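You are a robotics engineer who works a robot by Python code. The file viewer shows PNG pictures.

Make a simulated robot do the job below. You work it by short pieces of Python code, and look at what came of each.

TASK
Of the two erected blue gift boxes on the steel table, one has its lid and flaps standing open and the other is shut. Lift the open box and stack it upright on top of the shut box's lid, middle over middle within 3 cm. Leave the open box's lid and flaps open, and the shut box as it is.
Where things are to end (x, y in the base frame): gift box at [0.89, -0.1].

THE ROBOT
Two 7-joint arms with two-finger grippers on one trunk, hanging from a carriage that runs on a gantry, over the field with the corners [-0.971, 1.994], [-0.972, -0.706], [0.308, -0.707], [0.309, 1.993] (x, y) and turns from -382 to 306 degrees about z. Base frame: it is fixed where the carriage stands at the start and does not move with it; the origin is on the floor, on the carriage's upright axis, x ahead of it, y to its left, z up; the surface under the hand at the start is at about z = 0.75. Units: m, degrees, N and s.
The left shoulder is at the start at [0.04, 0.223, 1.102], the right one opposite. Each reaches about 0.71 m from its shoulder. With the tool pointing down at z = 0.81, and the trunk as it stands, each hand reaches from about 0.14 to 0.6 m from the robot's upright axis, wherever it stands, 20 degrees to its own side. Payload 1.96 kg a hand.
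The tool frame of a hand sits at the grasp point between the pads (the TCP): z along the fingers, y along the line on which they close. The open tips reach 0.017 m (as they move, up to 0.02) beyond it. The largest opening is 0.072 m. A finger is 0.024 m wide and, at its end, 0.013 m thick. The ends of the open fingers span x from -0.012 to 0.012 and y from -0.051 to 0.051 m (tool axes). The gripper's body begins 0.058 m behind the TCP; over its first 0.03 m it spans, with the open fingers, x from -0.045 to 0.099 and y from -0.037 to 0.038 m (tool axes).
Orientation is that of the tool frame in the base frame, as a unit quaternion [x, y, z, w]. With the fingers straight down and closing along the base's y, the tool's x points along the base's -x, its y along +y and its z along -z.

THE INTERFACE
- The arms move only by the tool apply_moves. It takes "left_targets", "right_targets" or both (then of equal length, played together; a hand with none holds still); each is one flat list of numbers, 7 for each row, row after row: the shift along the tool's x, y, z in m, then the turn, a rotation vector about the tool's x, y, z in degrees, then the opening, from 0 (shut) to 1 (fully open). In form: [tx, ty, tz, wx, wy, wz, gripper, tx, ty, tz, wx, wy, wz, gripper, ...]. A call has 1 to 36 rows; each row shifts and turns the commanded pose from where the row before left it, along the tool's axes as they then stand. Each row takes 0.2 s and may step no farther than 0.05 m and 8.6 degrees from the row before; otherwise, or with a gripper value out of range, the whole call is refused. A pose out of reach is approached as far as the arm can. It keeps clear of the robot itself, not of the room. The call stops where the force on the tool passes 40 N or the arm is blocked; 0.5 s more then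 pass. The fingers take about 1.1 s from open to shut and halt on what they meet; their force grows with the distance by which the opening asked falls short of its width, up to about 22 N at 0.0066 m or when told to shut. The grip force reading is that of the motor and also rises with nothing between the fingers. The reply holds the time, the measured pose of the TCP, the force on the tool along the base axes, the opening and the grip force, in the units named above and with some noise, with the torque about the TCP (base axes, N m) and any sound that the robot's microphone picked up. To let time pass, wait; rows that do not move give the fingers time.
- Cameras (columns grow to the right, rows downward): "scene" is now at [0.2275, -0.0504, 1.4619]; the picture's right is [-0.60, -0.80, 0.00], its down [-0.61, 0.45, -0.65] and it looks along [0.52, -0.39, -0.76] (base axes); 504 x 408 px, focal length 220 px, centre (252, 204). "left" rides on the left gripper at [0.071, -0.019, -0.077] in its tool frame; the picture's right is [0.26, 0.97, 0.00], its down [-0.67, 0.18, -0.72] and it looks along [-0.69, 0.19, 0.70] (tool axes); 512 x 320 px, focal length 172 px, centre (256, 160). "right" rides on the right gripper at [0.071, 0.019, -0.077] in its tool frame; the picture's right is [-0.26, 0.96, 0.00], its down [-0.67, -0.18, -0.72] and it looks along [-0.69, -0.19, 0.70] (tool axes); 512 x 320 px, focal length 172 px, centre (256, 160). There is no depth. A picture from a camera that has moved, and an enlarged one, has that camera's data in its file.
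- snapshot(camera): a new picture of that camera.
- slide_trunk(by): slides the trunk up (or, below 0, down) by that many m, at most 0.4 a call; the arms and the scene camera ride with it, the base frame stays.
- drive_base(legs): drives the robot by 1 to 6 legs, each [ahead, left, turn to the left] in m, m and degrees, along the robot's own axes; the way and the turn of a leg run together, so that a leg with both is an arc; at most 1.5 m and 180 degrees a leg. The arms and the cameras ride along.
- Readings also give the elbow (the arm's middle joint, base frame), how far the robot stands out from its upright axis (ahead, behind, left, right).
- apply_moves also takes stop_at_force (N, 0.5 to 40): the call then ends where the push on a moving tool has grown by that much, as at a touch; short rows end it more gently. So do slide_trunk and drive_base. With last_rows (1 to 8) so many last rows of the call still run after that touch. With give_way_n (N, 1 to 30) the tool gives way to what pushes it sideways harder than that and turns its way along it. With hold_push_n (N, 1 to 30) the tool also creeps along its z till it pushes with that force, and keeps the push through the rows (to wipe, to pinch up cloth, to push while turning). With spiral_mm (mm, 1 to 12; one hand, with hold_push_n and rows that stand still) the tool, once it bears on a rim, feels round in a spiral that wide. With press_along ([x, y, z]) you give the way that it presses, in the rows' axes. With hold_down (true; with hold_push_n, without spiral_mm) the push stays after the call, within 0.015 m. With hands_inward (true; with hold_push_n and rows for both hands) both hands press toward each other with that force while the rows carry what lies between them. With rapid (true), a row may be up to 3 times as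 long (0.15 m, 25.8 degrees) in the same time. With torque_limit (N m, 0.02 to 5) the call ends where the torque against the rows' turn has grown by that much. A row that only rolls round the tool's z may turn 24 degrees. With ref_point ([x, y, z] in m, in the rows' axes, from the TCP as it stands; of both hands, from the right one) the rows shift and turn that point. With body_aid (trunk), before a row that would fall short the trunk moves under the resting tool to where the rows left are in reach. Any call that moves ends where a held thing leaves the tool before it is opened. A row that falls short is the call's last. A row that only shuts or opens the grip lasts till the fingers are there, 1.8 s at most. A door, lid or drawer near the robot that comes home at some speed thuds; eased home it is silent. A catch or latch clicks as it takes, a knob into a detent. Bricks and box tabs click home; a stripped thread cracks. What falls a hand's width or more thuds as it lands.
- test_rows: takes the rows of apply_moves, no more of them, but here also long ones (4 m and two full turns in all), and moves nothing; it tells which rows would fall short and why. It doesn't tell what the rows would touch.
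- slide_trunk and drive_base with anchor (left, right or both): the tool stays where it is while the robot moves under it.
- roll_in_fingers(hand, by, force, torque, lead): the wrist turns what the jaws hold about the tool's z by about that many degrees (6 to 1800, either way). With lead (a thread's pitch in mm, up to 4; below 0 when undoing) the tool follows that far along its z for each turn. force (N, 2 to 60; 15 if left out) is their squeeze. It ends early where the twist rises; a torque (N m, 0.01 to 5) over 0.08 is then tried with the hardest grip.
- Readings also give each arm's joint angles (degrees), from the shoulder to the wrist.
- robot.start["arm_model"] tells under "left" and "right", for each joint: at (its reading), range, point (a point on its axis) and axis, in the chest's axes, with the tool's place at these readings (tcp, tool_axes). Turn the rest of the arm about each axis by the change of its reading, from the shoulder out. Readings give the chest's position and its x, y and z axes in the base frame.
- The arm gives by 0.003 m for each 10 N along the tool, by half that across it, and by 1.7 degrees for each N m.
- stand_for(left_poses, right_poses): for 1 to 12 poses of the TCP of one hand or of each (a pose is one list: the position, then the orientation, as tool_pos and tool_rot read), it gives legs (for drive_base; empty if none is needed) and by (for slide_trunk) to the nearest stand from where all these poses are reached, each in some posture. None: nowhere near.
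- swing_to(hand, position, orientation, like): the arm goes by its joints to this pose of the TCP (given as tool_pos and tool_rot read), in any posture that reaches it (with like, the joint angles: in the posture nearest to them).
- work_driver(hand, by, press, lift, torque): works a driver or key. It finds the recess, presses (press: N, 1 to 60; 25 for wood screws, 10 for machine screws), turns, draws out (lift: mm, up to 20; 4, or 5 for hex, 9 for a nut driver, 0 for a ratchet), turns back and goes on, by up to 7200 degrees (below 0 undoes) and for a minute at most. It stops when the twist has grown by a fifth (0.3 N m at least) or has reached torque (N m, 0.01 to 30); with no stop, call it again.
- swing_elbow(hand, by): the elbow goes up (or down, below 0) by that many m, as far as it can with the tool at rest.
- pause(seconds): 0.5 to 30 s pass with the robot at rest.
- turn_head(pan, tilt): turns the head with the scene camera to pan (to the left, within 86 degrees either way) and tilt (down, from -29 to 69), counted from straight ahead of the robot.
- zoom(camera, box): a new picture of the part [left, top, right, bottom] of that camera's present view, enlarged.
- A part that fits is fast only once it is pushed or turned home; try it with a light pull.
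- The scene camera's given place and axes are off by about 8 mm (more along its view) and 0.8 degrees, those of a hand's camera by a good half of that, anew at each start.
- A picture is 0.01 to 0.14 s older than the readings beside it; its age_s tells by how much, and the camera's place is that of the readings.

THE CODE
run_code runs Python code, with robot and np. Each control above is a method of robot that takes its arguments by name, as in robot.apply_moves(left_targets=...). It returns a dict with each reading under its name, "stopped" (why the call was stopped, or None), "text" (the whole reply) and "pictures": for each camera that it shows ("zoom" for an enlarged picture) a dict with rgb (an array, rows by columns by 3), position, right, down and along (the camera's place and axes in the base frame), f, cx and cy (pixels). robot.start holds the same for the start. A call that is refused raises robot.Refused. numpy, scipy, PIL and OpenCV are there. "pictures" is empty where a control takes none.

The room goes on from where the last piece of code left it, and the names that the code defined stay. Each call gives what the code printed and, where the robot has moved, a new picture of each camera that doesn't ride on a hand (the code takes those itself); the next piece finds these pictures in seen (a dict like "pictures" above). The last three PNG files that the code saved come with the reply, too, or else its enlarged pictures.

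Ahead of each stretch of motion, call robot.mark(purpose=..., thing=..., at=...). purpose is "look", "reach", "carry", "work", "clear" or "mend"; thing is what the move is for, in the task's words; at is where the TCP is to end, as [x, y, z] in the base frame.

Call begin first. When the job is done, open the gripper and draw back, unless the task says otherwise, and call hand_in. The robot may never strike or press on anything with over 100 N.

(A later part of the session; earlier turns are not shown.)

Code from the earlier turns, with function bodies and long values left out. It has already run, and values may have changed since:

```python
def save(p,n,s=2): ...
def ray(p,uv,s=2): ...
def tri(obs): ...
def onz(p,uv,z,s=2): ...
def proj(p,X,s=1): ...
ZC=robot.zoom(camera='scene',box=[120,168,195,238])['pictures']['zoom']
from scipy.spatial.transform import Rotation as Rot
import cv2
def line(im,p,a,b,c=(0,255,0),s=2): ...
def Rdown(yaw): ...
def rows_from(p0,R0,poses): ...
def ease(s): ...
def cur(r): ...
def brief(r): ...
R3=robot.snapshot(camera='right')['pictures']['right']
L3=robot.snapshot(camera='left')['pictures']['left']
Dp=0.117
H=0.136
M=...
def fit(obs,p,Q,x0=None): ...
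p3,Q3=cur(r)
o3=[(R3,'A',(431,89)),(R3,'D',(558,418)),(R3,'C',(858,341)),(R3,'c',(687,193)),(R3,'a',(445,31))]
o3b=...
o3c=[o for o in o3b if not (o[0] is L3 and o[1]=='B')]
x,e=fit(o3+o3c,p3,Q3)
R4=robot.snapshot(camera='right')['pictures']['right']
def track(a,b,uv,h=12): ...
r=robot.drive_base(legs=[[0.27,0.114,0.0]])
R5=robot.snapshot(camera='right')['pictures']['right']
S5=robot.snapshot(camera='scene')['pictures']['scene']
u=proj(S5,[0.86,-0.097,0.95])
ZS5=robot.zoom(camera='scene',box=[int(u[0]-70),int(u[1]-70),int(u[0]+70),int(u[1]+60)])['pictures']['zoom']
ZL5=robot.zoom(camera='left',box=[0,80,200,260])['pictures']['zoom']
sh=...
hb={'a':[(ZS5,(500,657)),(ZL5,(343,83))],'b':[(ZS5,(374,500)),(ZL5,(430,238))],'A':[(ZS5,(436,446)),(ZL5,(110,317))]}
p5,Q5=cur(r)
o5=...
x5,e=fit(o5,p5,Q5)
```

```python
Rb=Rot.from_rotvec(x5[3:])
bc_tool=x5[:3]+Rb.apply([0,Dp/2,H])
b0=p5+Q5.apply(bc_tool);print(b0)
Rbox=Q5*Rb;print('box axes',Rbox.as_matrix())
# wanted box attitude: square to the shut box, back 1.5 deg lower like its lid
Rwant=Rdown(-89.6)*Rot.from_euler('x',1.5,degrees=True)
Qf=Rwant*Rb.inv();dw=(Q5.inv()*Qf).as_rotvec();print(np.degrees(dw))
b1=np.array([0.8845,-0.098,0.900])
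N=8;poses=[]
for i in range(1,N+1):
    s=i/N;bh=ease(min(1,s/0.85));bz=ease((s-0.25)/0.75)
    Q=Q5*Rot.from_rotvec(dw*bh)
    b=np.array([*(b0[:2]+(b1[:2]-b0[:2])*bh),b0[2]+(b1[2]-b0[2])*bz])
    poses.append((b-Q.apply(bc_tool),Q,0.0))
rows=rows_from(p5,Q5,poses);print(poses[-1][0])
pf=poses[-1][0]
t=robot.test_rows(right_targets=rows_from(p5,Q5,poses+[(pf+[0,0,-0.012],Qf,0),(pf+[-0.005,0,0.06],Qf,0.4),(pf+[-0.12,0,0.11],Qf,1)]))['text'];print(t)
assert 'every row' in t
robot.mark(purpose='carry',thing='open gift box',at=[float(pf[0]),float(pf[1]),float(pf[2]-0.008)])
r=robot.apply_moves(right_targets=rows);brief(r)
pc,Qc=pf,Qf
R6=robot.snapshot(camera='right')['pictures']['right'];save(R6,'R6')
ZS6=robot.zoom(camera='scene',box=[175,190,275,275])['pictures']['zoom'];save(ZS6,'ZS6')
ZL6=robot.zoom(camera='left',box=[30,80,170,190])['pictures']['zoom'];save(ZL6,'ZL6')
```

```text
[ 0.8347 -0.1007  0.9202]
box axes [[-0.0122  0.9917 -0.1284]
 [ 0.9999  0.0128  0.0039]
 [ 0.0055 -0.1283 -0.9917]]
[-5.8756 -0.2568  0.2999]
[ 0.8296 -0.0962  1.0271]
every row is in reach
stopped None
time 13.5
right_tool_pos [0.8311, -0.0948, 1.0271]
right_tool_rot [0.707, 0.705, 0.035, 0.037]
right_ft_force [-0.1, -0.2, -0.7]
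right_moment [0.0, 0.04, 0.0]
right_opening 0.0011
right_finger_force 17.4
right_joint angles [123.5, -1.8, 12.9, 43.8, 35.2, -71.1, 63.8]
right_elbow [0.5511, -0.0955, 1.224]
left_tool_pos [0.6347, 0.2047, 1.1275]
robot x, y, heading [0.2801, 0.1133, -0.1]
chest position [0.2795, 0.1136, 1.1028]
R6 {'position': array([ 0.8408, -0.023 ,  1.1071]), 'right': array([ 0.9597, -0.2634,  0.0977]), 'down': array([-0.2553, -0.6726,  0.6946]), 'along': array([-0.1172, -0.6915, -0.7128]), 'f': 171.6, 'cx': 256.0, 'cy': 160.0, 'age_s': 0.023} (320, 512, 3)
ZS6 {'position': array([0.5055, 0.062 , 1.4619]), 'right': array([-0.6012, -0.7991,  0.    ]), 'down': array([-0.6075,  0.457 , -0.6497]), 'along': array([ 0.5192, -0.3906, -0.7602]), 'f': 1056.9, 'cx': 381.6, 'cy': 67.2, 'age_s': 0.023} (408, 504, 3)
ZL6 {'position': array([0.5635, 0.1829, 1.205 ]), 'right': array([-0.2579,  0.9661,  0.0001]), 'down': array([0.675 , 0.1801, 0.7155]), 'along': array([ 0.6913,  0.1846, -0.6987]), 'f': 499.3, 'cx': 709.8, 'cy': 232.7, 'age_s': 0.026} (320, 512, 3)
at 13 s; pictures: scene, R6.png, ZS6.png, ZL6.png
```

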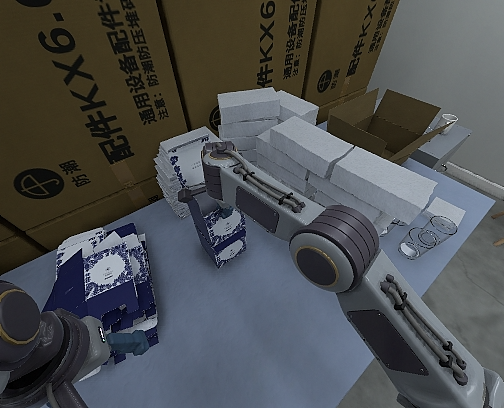

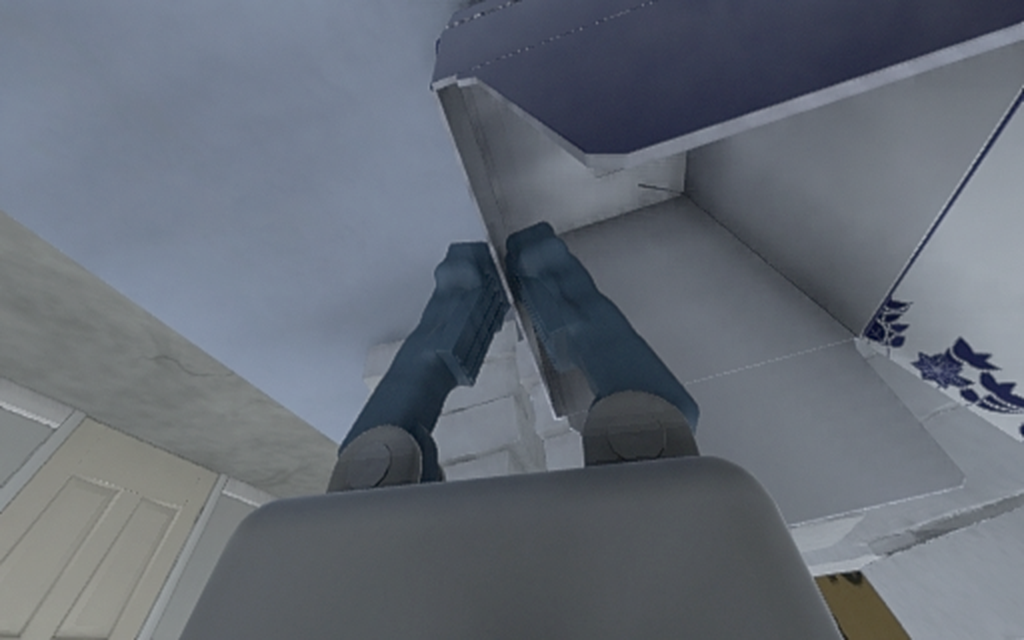

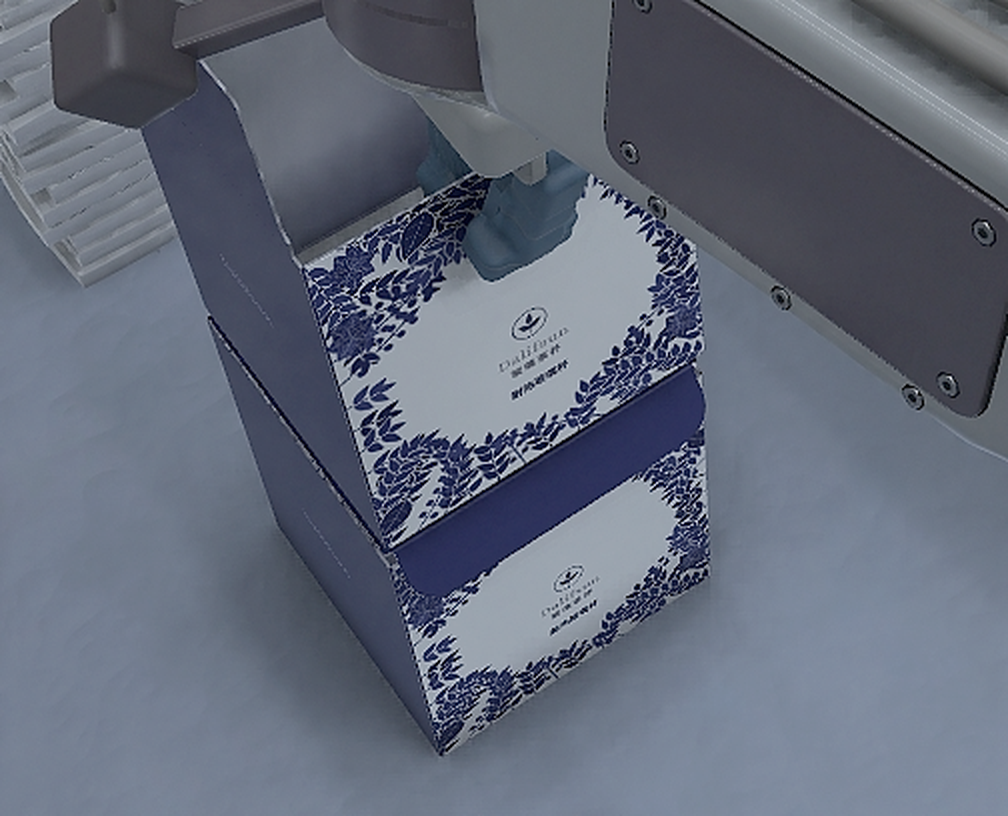

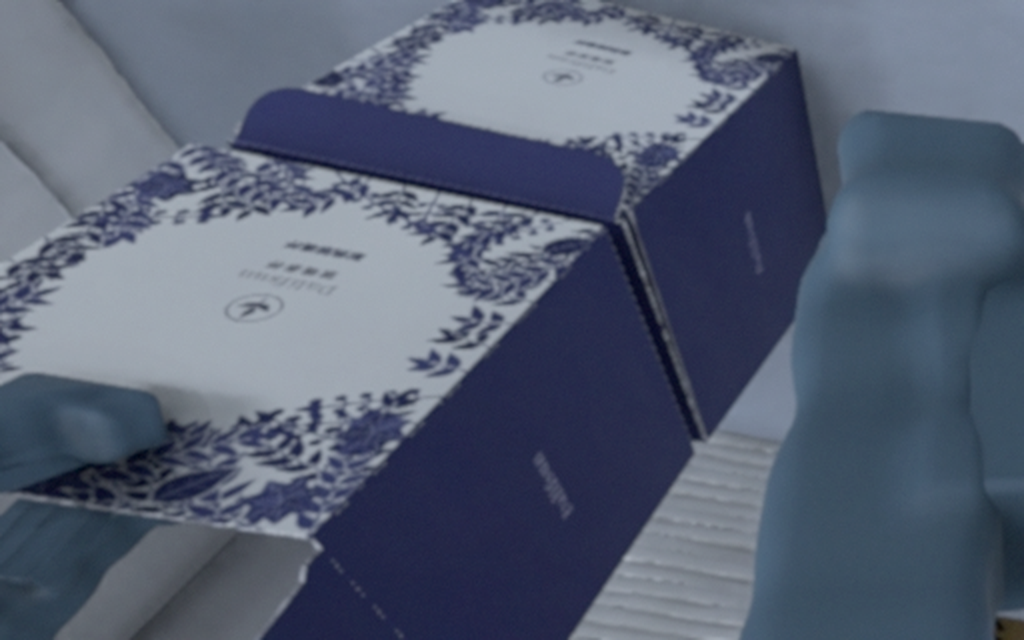

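```python
print(tri([(ZS6,(386,548)),(ZL6,(604,224))]),tri([(ZS6,(209,311)),(ZL6,(692,452))]),tri([(ZS6,(209,317)),(ZL6,(703,439))]))
poses=[(pc+[0,0,-0.0012*i],Qc,0.0) for i in range(1,11)]
r=robot.apply_moves(right_targets=rows_from(pc,Qc,poses),stop_at_force=2.0);brief(r)
R7=robot.snapshot(camera='right')['pictures']['right'];save(R7,'R7')
ZS7=robot.zoom(camera='scene',box=[175,190,275,275])['pictures']['zoom'];save(ZS7,'ZS7')
ZL7=robot.zoom(camera='left',box=[30,80,170,190])['pictures']['zoom'];save(ZL7,'ZL7')
```

```text
(array([ 0.8196, -0.0382,  0.9071]), [0.0031, 0.0031]) (array([ 0.9304, -0.0359,  0.9076]), [0.0012, 0.0012]) (array([ 0.9355, -0.0372,  0.8965]), [0.0024, 0.0024])
stopped stopped in row 10 (right hand): the force on the tool changed by as much as was asked; the commanded pose now lies on the row's line, as far along as the tool got
time 16.1
right_tool_pos [0.8295, -0.0943, 1.0176]
right_tool_rot [0.707, 0.705, 0.035, 0.037]
right_ft_force [-0.4, 0.1, 0.3]
right_moment [0.03, 0.01, -0.03]
right_opening 0.0011
right_finger_force 17.6
right_joint angles [123.4, -1.0, 14.3, 45.8, 35.7, -68.8, 63.6]
right_elbow [0.5517, -0.0994, 1.2236]
left_tool_pos [0.6347, 0.2047, 1.1275]
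robot x, y, heading [0.2802, 0.1133, -0.1]
chest position [0.2795, 0.1136, 1.1027]
R7 {'position': array([ 0.8404, -0.0238,  1.0961]), 'right': array([ 0.96  , -0.2621,  0.0979]), 'down': array([-0.2547, -0.6739,  0.6935]), 'along': array([-0.1158, -0.6908, -0.7138]), 'f': 171.6, 'cx': 256.0, 'cy': 160.0, 'age_s': 0.02} (320, 512, 3)
ZS7 {'position': array([0.5056, 0.062 , 1.4618]), 'right': array([-0.6012, -0.7991,  0.    ]), 'down': array([-0.6075,  0.457 , -0.6497]), 'along': array([ 0.5192, -0.3906, -0.7602]), 'f': 1056.9, 'cx': 381.6, 'cy': 67.2, 'age_s': 0.02} (408, 504, 3)
ZL7 {'position': array([0.5635, 0.1829, 1.205 ]), 'right': array([-0.258 ,  0.9661, -0.    ]), 'down': array([0.675 , 0.1802, 0.7154]), 'along': array([ 0.6912,  0.1846, -0.6987]), 'f': 499.3, 'cx': 709.8, 'cy': 232.7, 'age_s': 0.023} (320, 512, 3)
at 16 s; pictures: scene, R7.png, ZS7.png, ZL7.png
```

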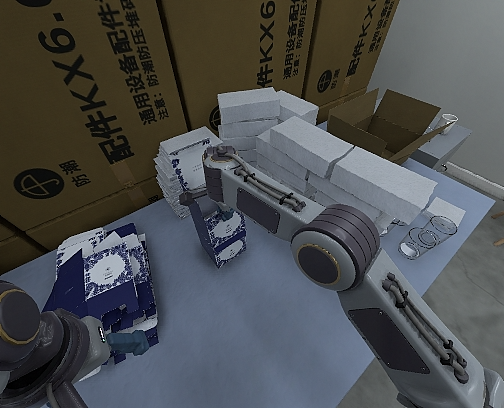

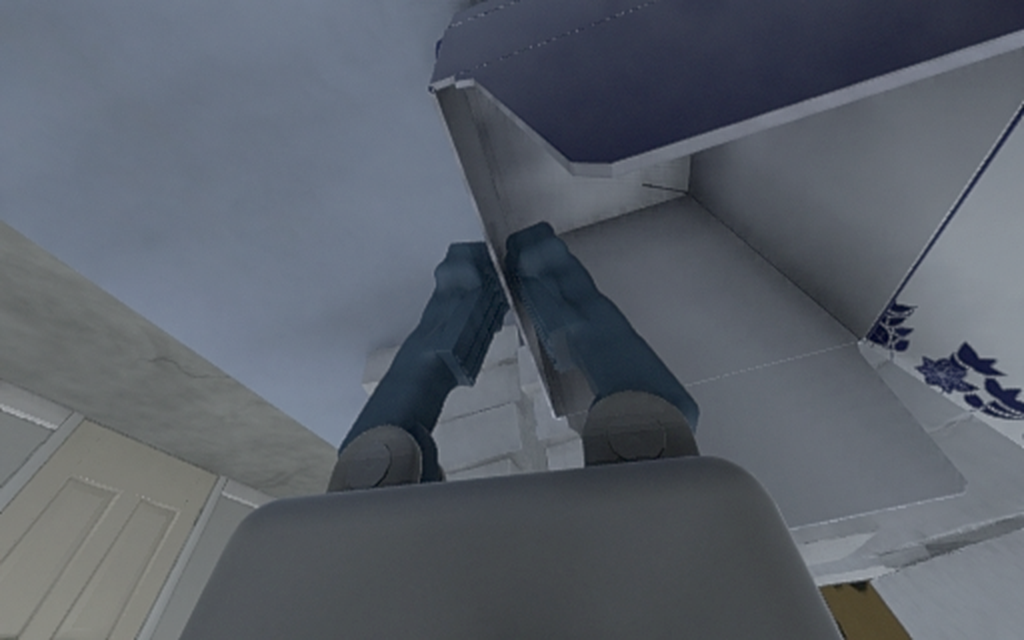

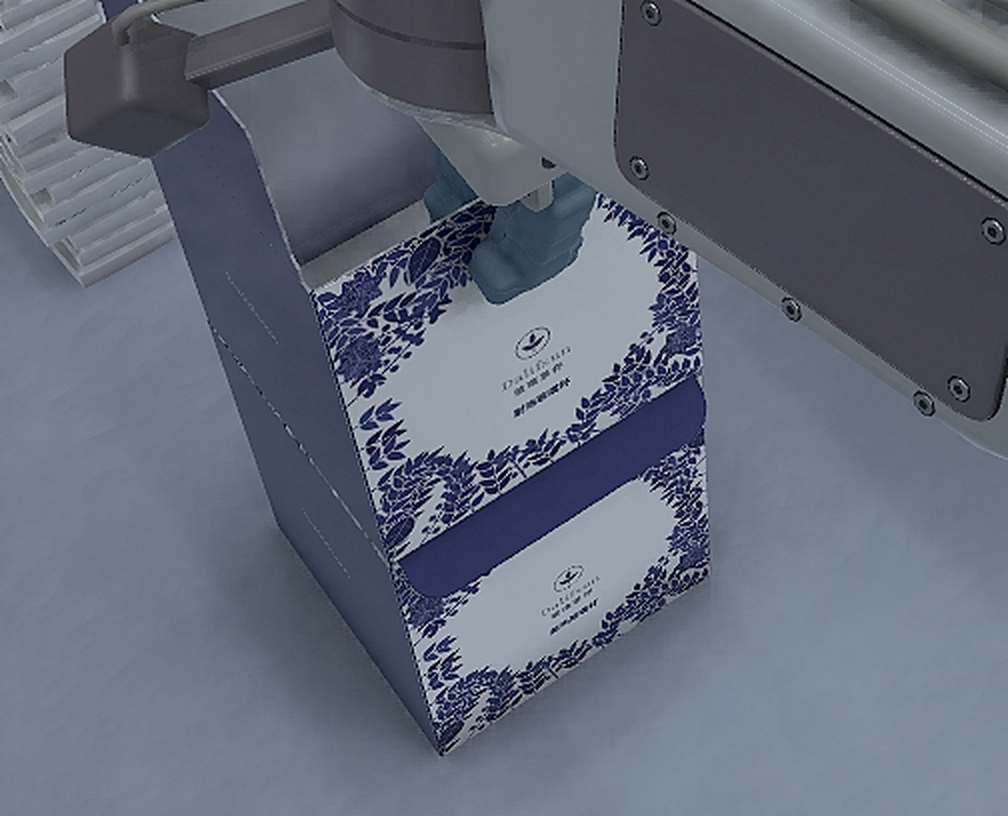

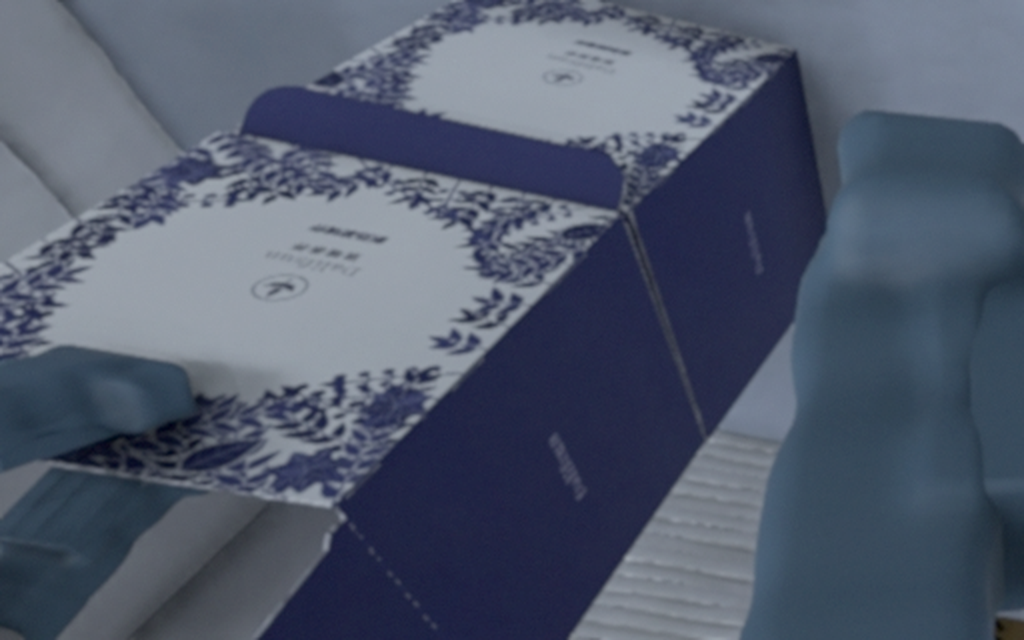

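```python
p7,Q7=cur(r)
end=np.array([0.70,p7[1],1.13])
poses=[(p7,Q7,0.45)]
N=10
for i in range(1,N+1):
    s=i/N;bz=ease(min(1,s/0.8));bh=ease((s-0.35)/0.65)
    q=np.array([p7[0]+(end[0]-p7[0])*bh-0.003*min(1,s/0.35)*(1-bh),p7[1],p7[2]+(end[2]-p7[2])*bz])
    poses.append((q,Q7,0.45+0.55*ease((s-0.4)/0.6)))
for q,_,g in poses: print(q,round(g,2))
rows=rows_from(p7,Q7,poses)
t=robot.test_rows(right_targets=rows)['text'];print(t)
assert 'every row' in t
robot.mark(purpose='clear',thing='open gift box',at=[float(v) for v in end])
r=robot.apply_moves(right_targets=rows);brief(r)
R8=robot.snapshot(camera='right')['pictures']['right'];save(R8,'R8')
ZS8=robot.zoom(camera='scene',box=[140,125,300,280])['pictures']['zoom'];save(ZS8,'ZS8')
ZL8=robot.zoom(camera='left',box=[0,80,220,300])['pictures']['zoom'];save(ZL8,'ZL8')
```

```text
[ 0.8295 -0.0943  1.0176] 0.45
[ 0.8286 -0.0943  1.0219] 0.45
[ 0.8278 -0.0943  1.0341] 0.45
[ 0.8269 -0.0943  1.0523] 0.45
[ 0.8247 -0.0943  1.0738] 0.45
[ 0.8106 -0.0943  1.0953] 0.49
[ 0.7857 -0.0943  1.1135] 0.59
[ 0.7556 -0.0943  1.1257] 0.72
[ 0.7273 -0.0943  1.13  ] 0.86
[ 0.7072 -0.0943  1.13  ] 0.96
[ 0.7    -0.0943  1.13  ] 1.0
every row is in reach
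stopped None
time 19.5
right_tool_pos [0.6995, -0.0946, 1.1313]
right_tool_rot [0.707, 0.705, 0.034, 0.039]
right_ft_force [1.0, -0.4, -0.2]
right_moment [0.02, -0.02, -0.02]
right_opening 0.0714
right_finger_force 0.1
right_joint angles [159.4, 8.7, 24.6, 85.0, 49.6, -65.7, 62.1]
right_elbow [0.4312, -0.139, 1.3384]
left_tool_pos [0.6347, 0.2047, 1.1275]
robot x, y, heading [0.2801, 0.1133, -0.1]
chest position [0.2795, 0.1136, 1.1028]
R8 {'position': array([ 0.7105, -0.0229,  1.2092]), 'right': array([ 0.9591, -0.2647,  0.1005]), 'down': array([-0.2574, -0.6676,  0.6985]), 'along': array([-0.1179, -0.6958, -0.7084]), 'f': 171.6, 'cx': 256.0, 'cy': 160.0, 'age_s': 0.036} (320, 512, 3)
ZS8 {'position': array([0.5056, 0.0619, 1.4619]), 'right': array([-0.6012, -0.7991,  0.    ]), 'down': array([-0.6074,  0.457 , -0.6498]), 'along': array([ 0.5192, -0.3906, -0.7601]), 'f': 579.6, 'cx': 336.2, 'cy': 207.9, 'age_s': 0.036} (408, 504, 3)
ZL8 {'position': array([0.5635, 0.1829, 1.205 ]), 'right': array([-0.258 ,  0.9661, -0.    ]), 'down': array([0.6749, 0.1802, 0.7155]), 'along': array([ 0.6913,  0.1846, -0.6987]), 'f': 249.6, 'cx': 372.4, 'cy': 116.4, 'age_s': 0.039} (320, 512, 3)
at 19 s; pictures: scene, R8.png, ZS8.png, ZL8.png
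```

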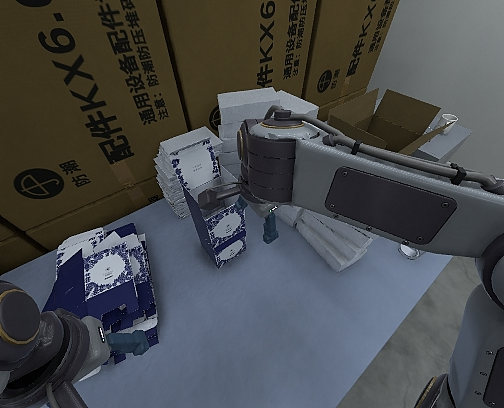

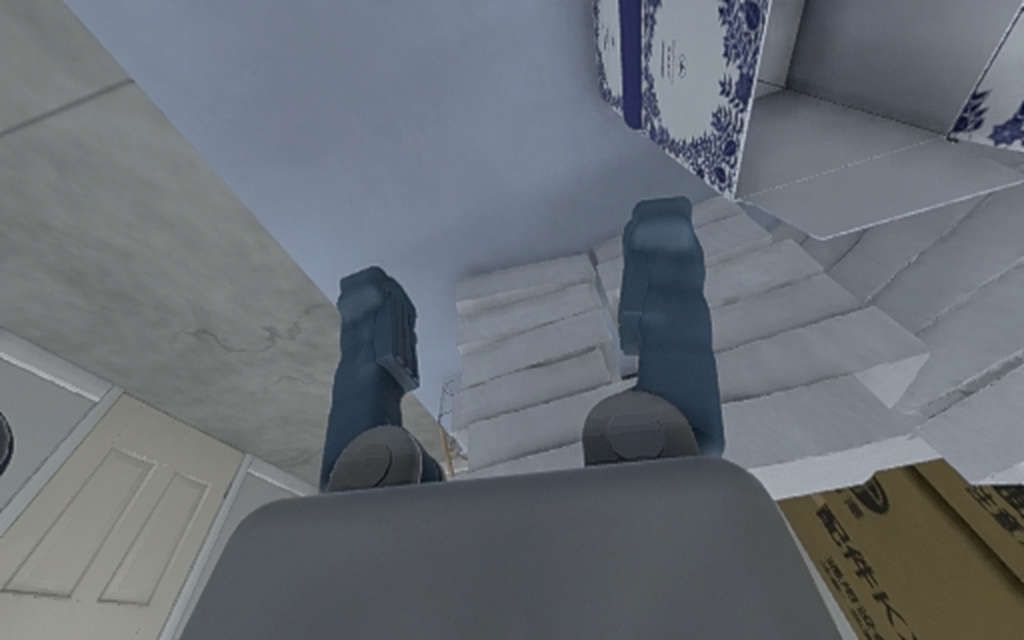

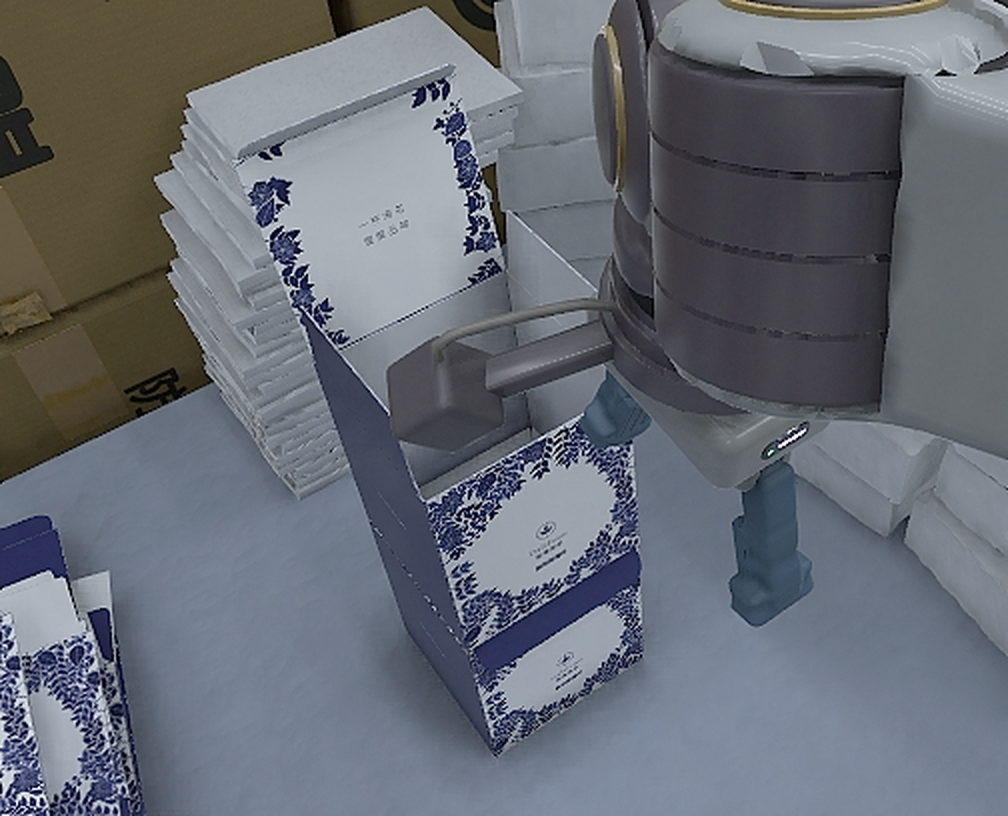

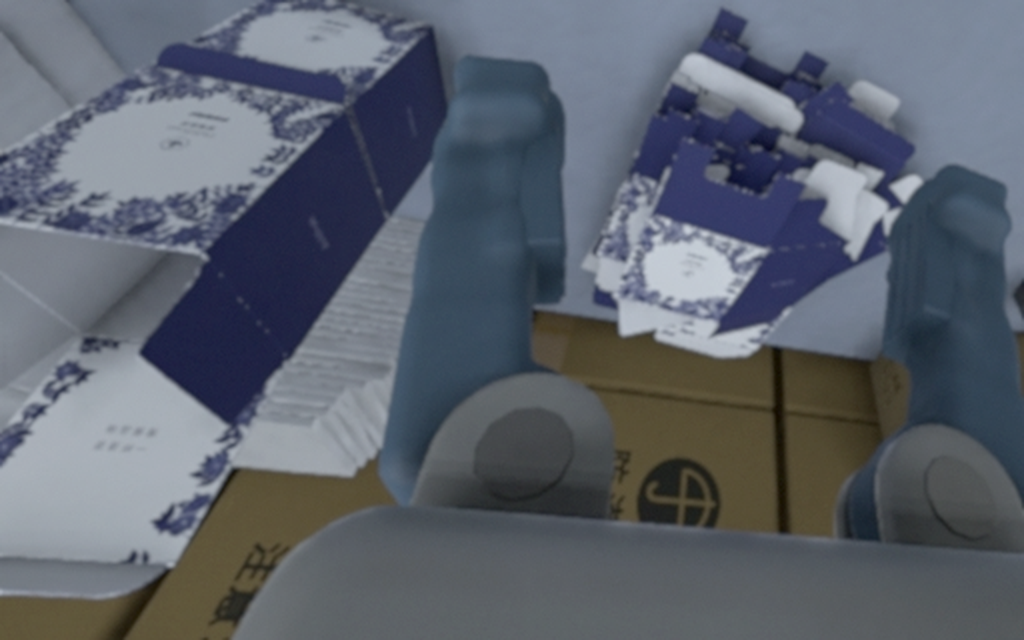

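```python
A8=tri([(ZS8,(423,501)),(ZL8,(204,251))]);a8=tri([(ZS8,(468,651)),(ZL8,(346,106))]);s8=tri([(ZS8,(497,756)),(ZL8,(433,26))]);B8=tri([(ZS8,(338,348)),(ZL8,(286,358))])
print('open top FL',A8,'\nopen bottom FL',a8,'\nshut bottom FL',s8,'\nopen top BL',B8)
r=robot.pause(seconds=2.0)
ZS9=robot.zoom(camera='scene',box=[140,125,300,280])['pictures']['zoom'];save(ZS9,'ZS9')
print([track(ZS8,ZS9,uv) for uv in [(423,501),(265,190),(435,95),(510,212),(497,740),(545,532)]])
print('shut box shift px',track(ZS6,ZS7,(565,590)), proj(ZS5,s8[0],2))
```

```text
open top FL (array([ 0.8243, -0.0379,  1.0314]), [0.0029, 0.0029]) 
open bottom FL (array([ 0.8209, -0.0385,  0.8967]), [0.0027, 0.0027]) 
shut bottom FL (array([ 0.8238, -0.0392,  0.7567]), [0.002, 0.002]) 
open top BL (array([ 0.9526, -0.0517,  1.02  ]), [0.0013, 0.0013])
ZS9 {'position': array([0.5056, 0.0619, 1.4619]), 'right': array([-0.6012, -0.7991,  0.    ]), 'down': array([-0.6074,  0.457 , -0.6497]), 'along': array([ 0.5192, -0.3906, -0.7602]), 'f': 579.6, 'cx': 336.2, 'cy': 207.9, 'age_s': 0.026} (408, 504, 3)
[array([ 0.0038, -0.0281], dtype=float32), array([-0.0134,  0.0005], dtype=float32), array([ 0.0022, -0.0131], dtype=float32), array([0.0014, 0.0245], dtype=float32), array([-0.0039,  0.0223], dtype=float32), array([-0.0014, -0.0101], dtype=float32)]
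shut box shift px [-0.0162 -0.2867] [486.0954 753.045 ]
at 21 s; pictures: scene, ZS9.png
```

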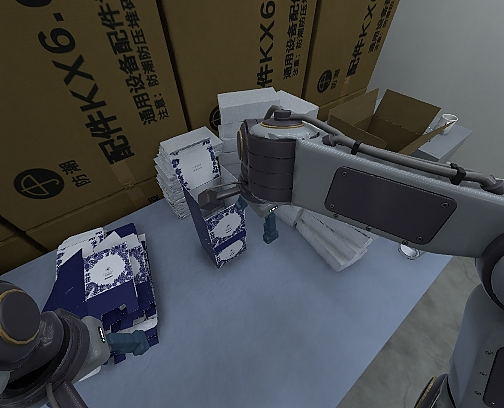

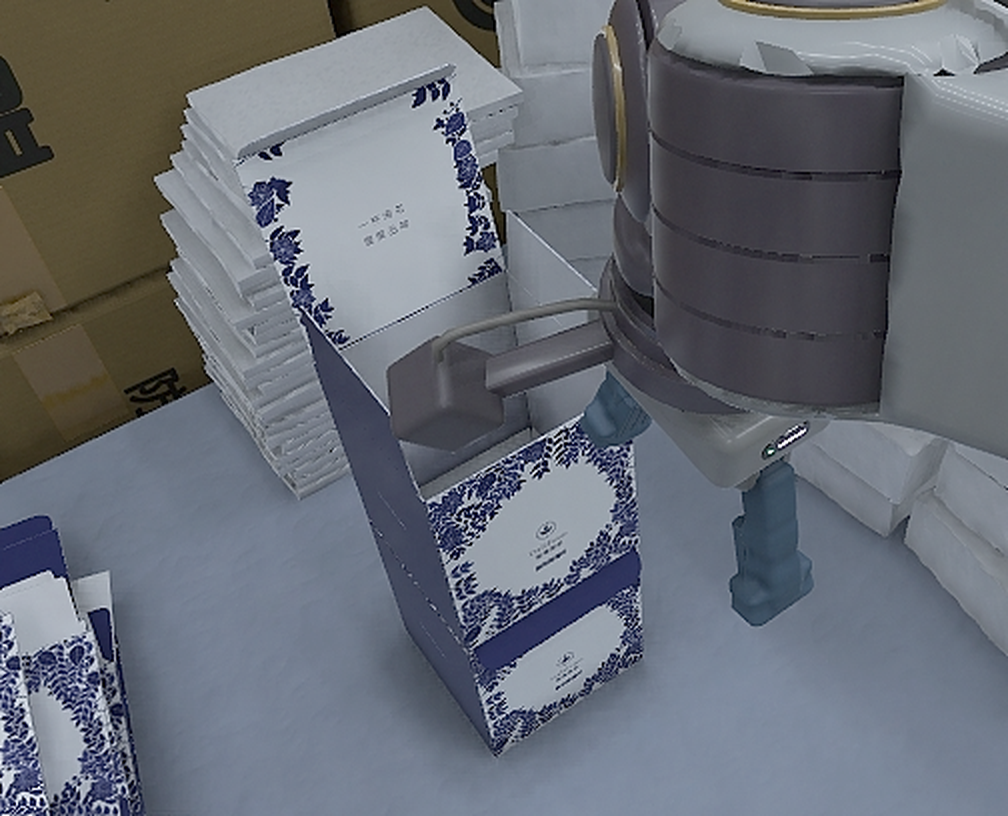

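Request:
hand_in()

```text
Handed in.
```

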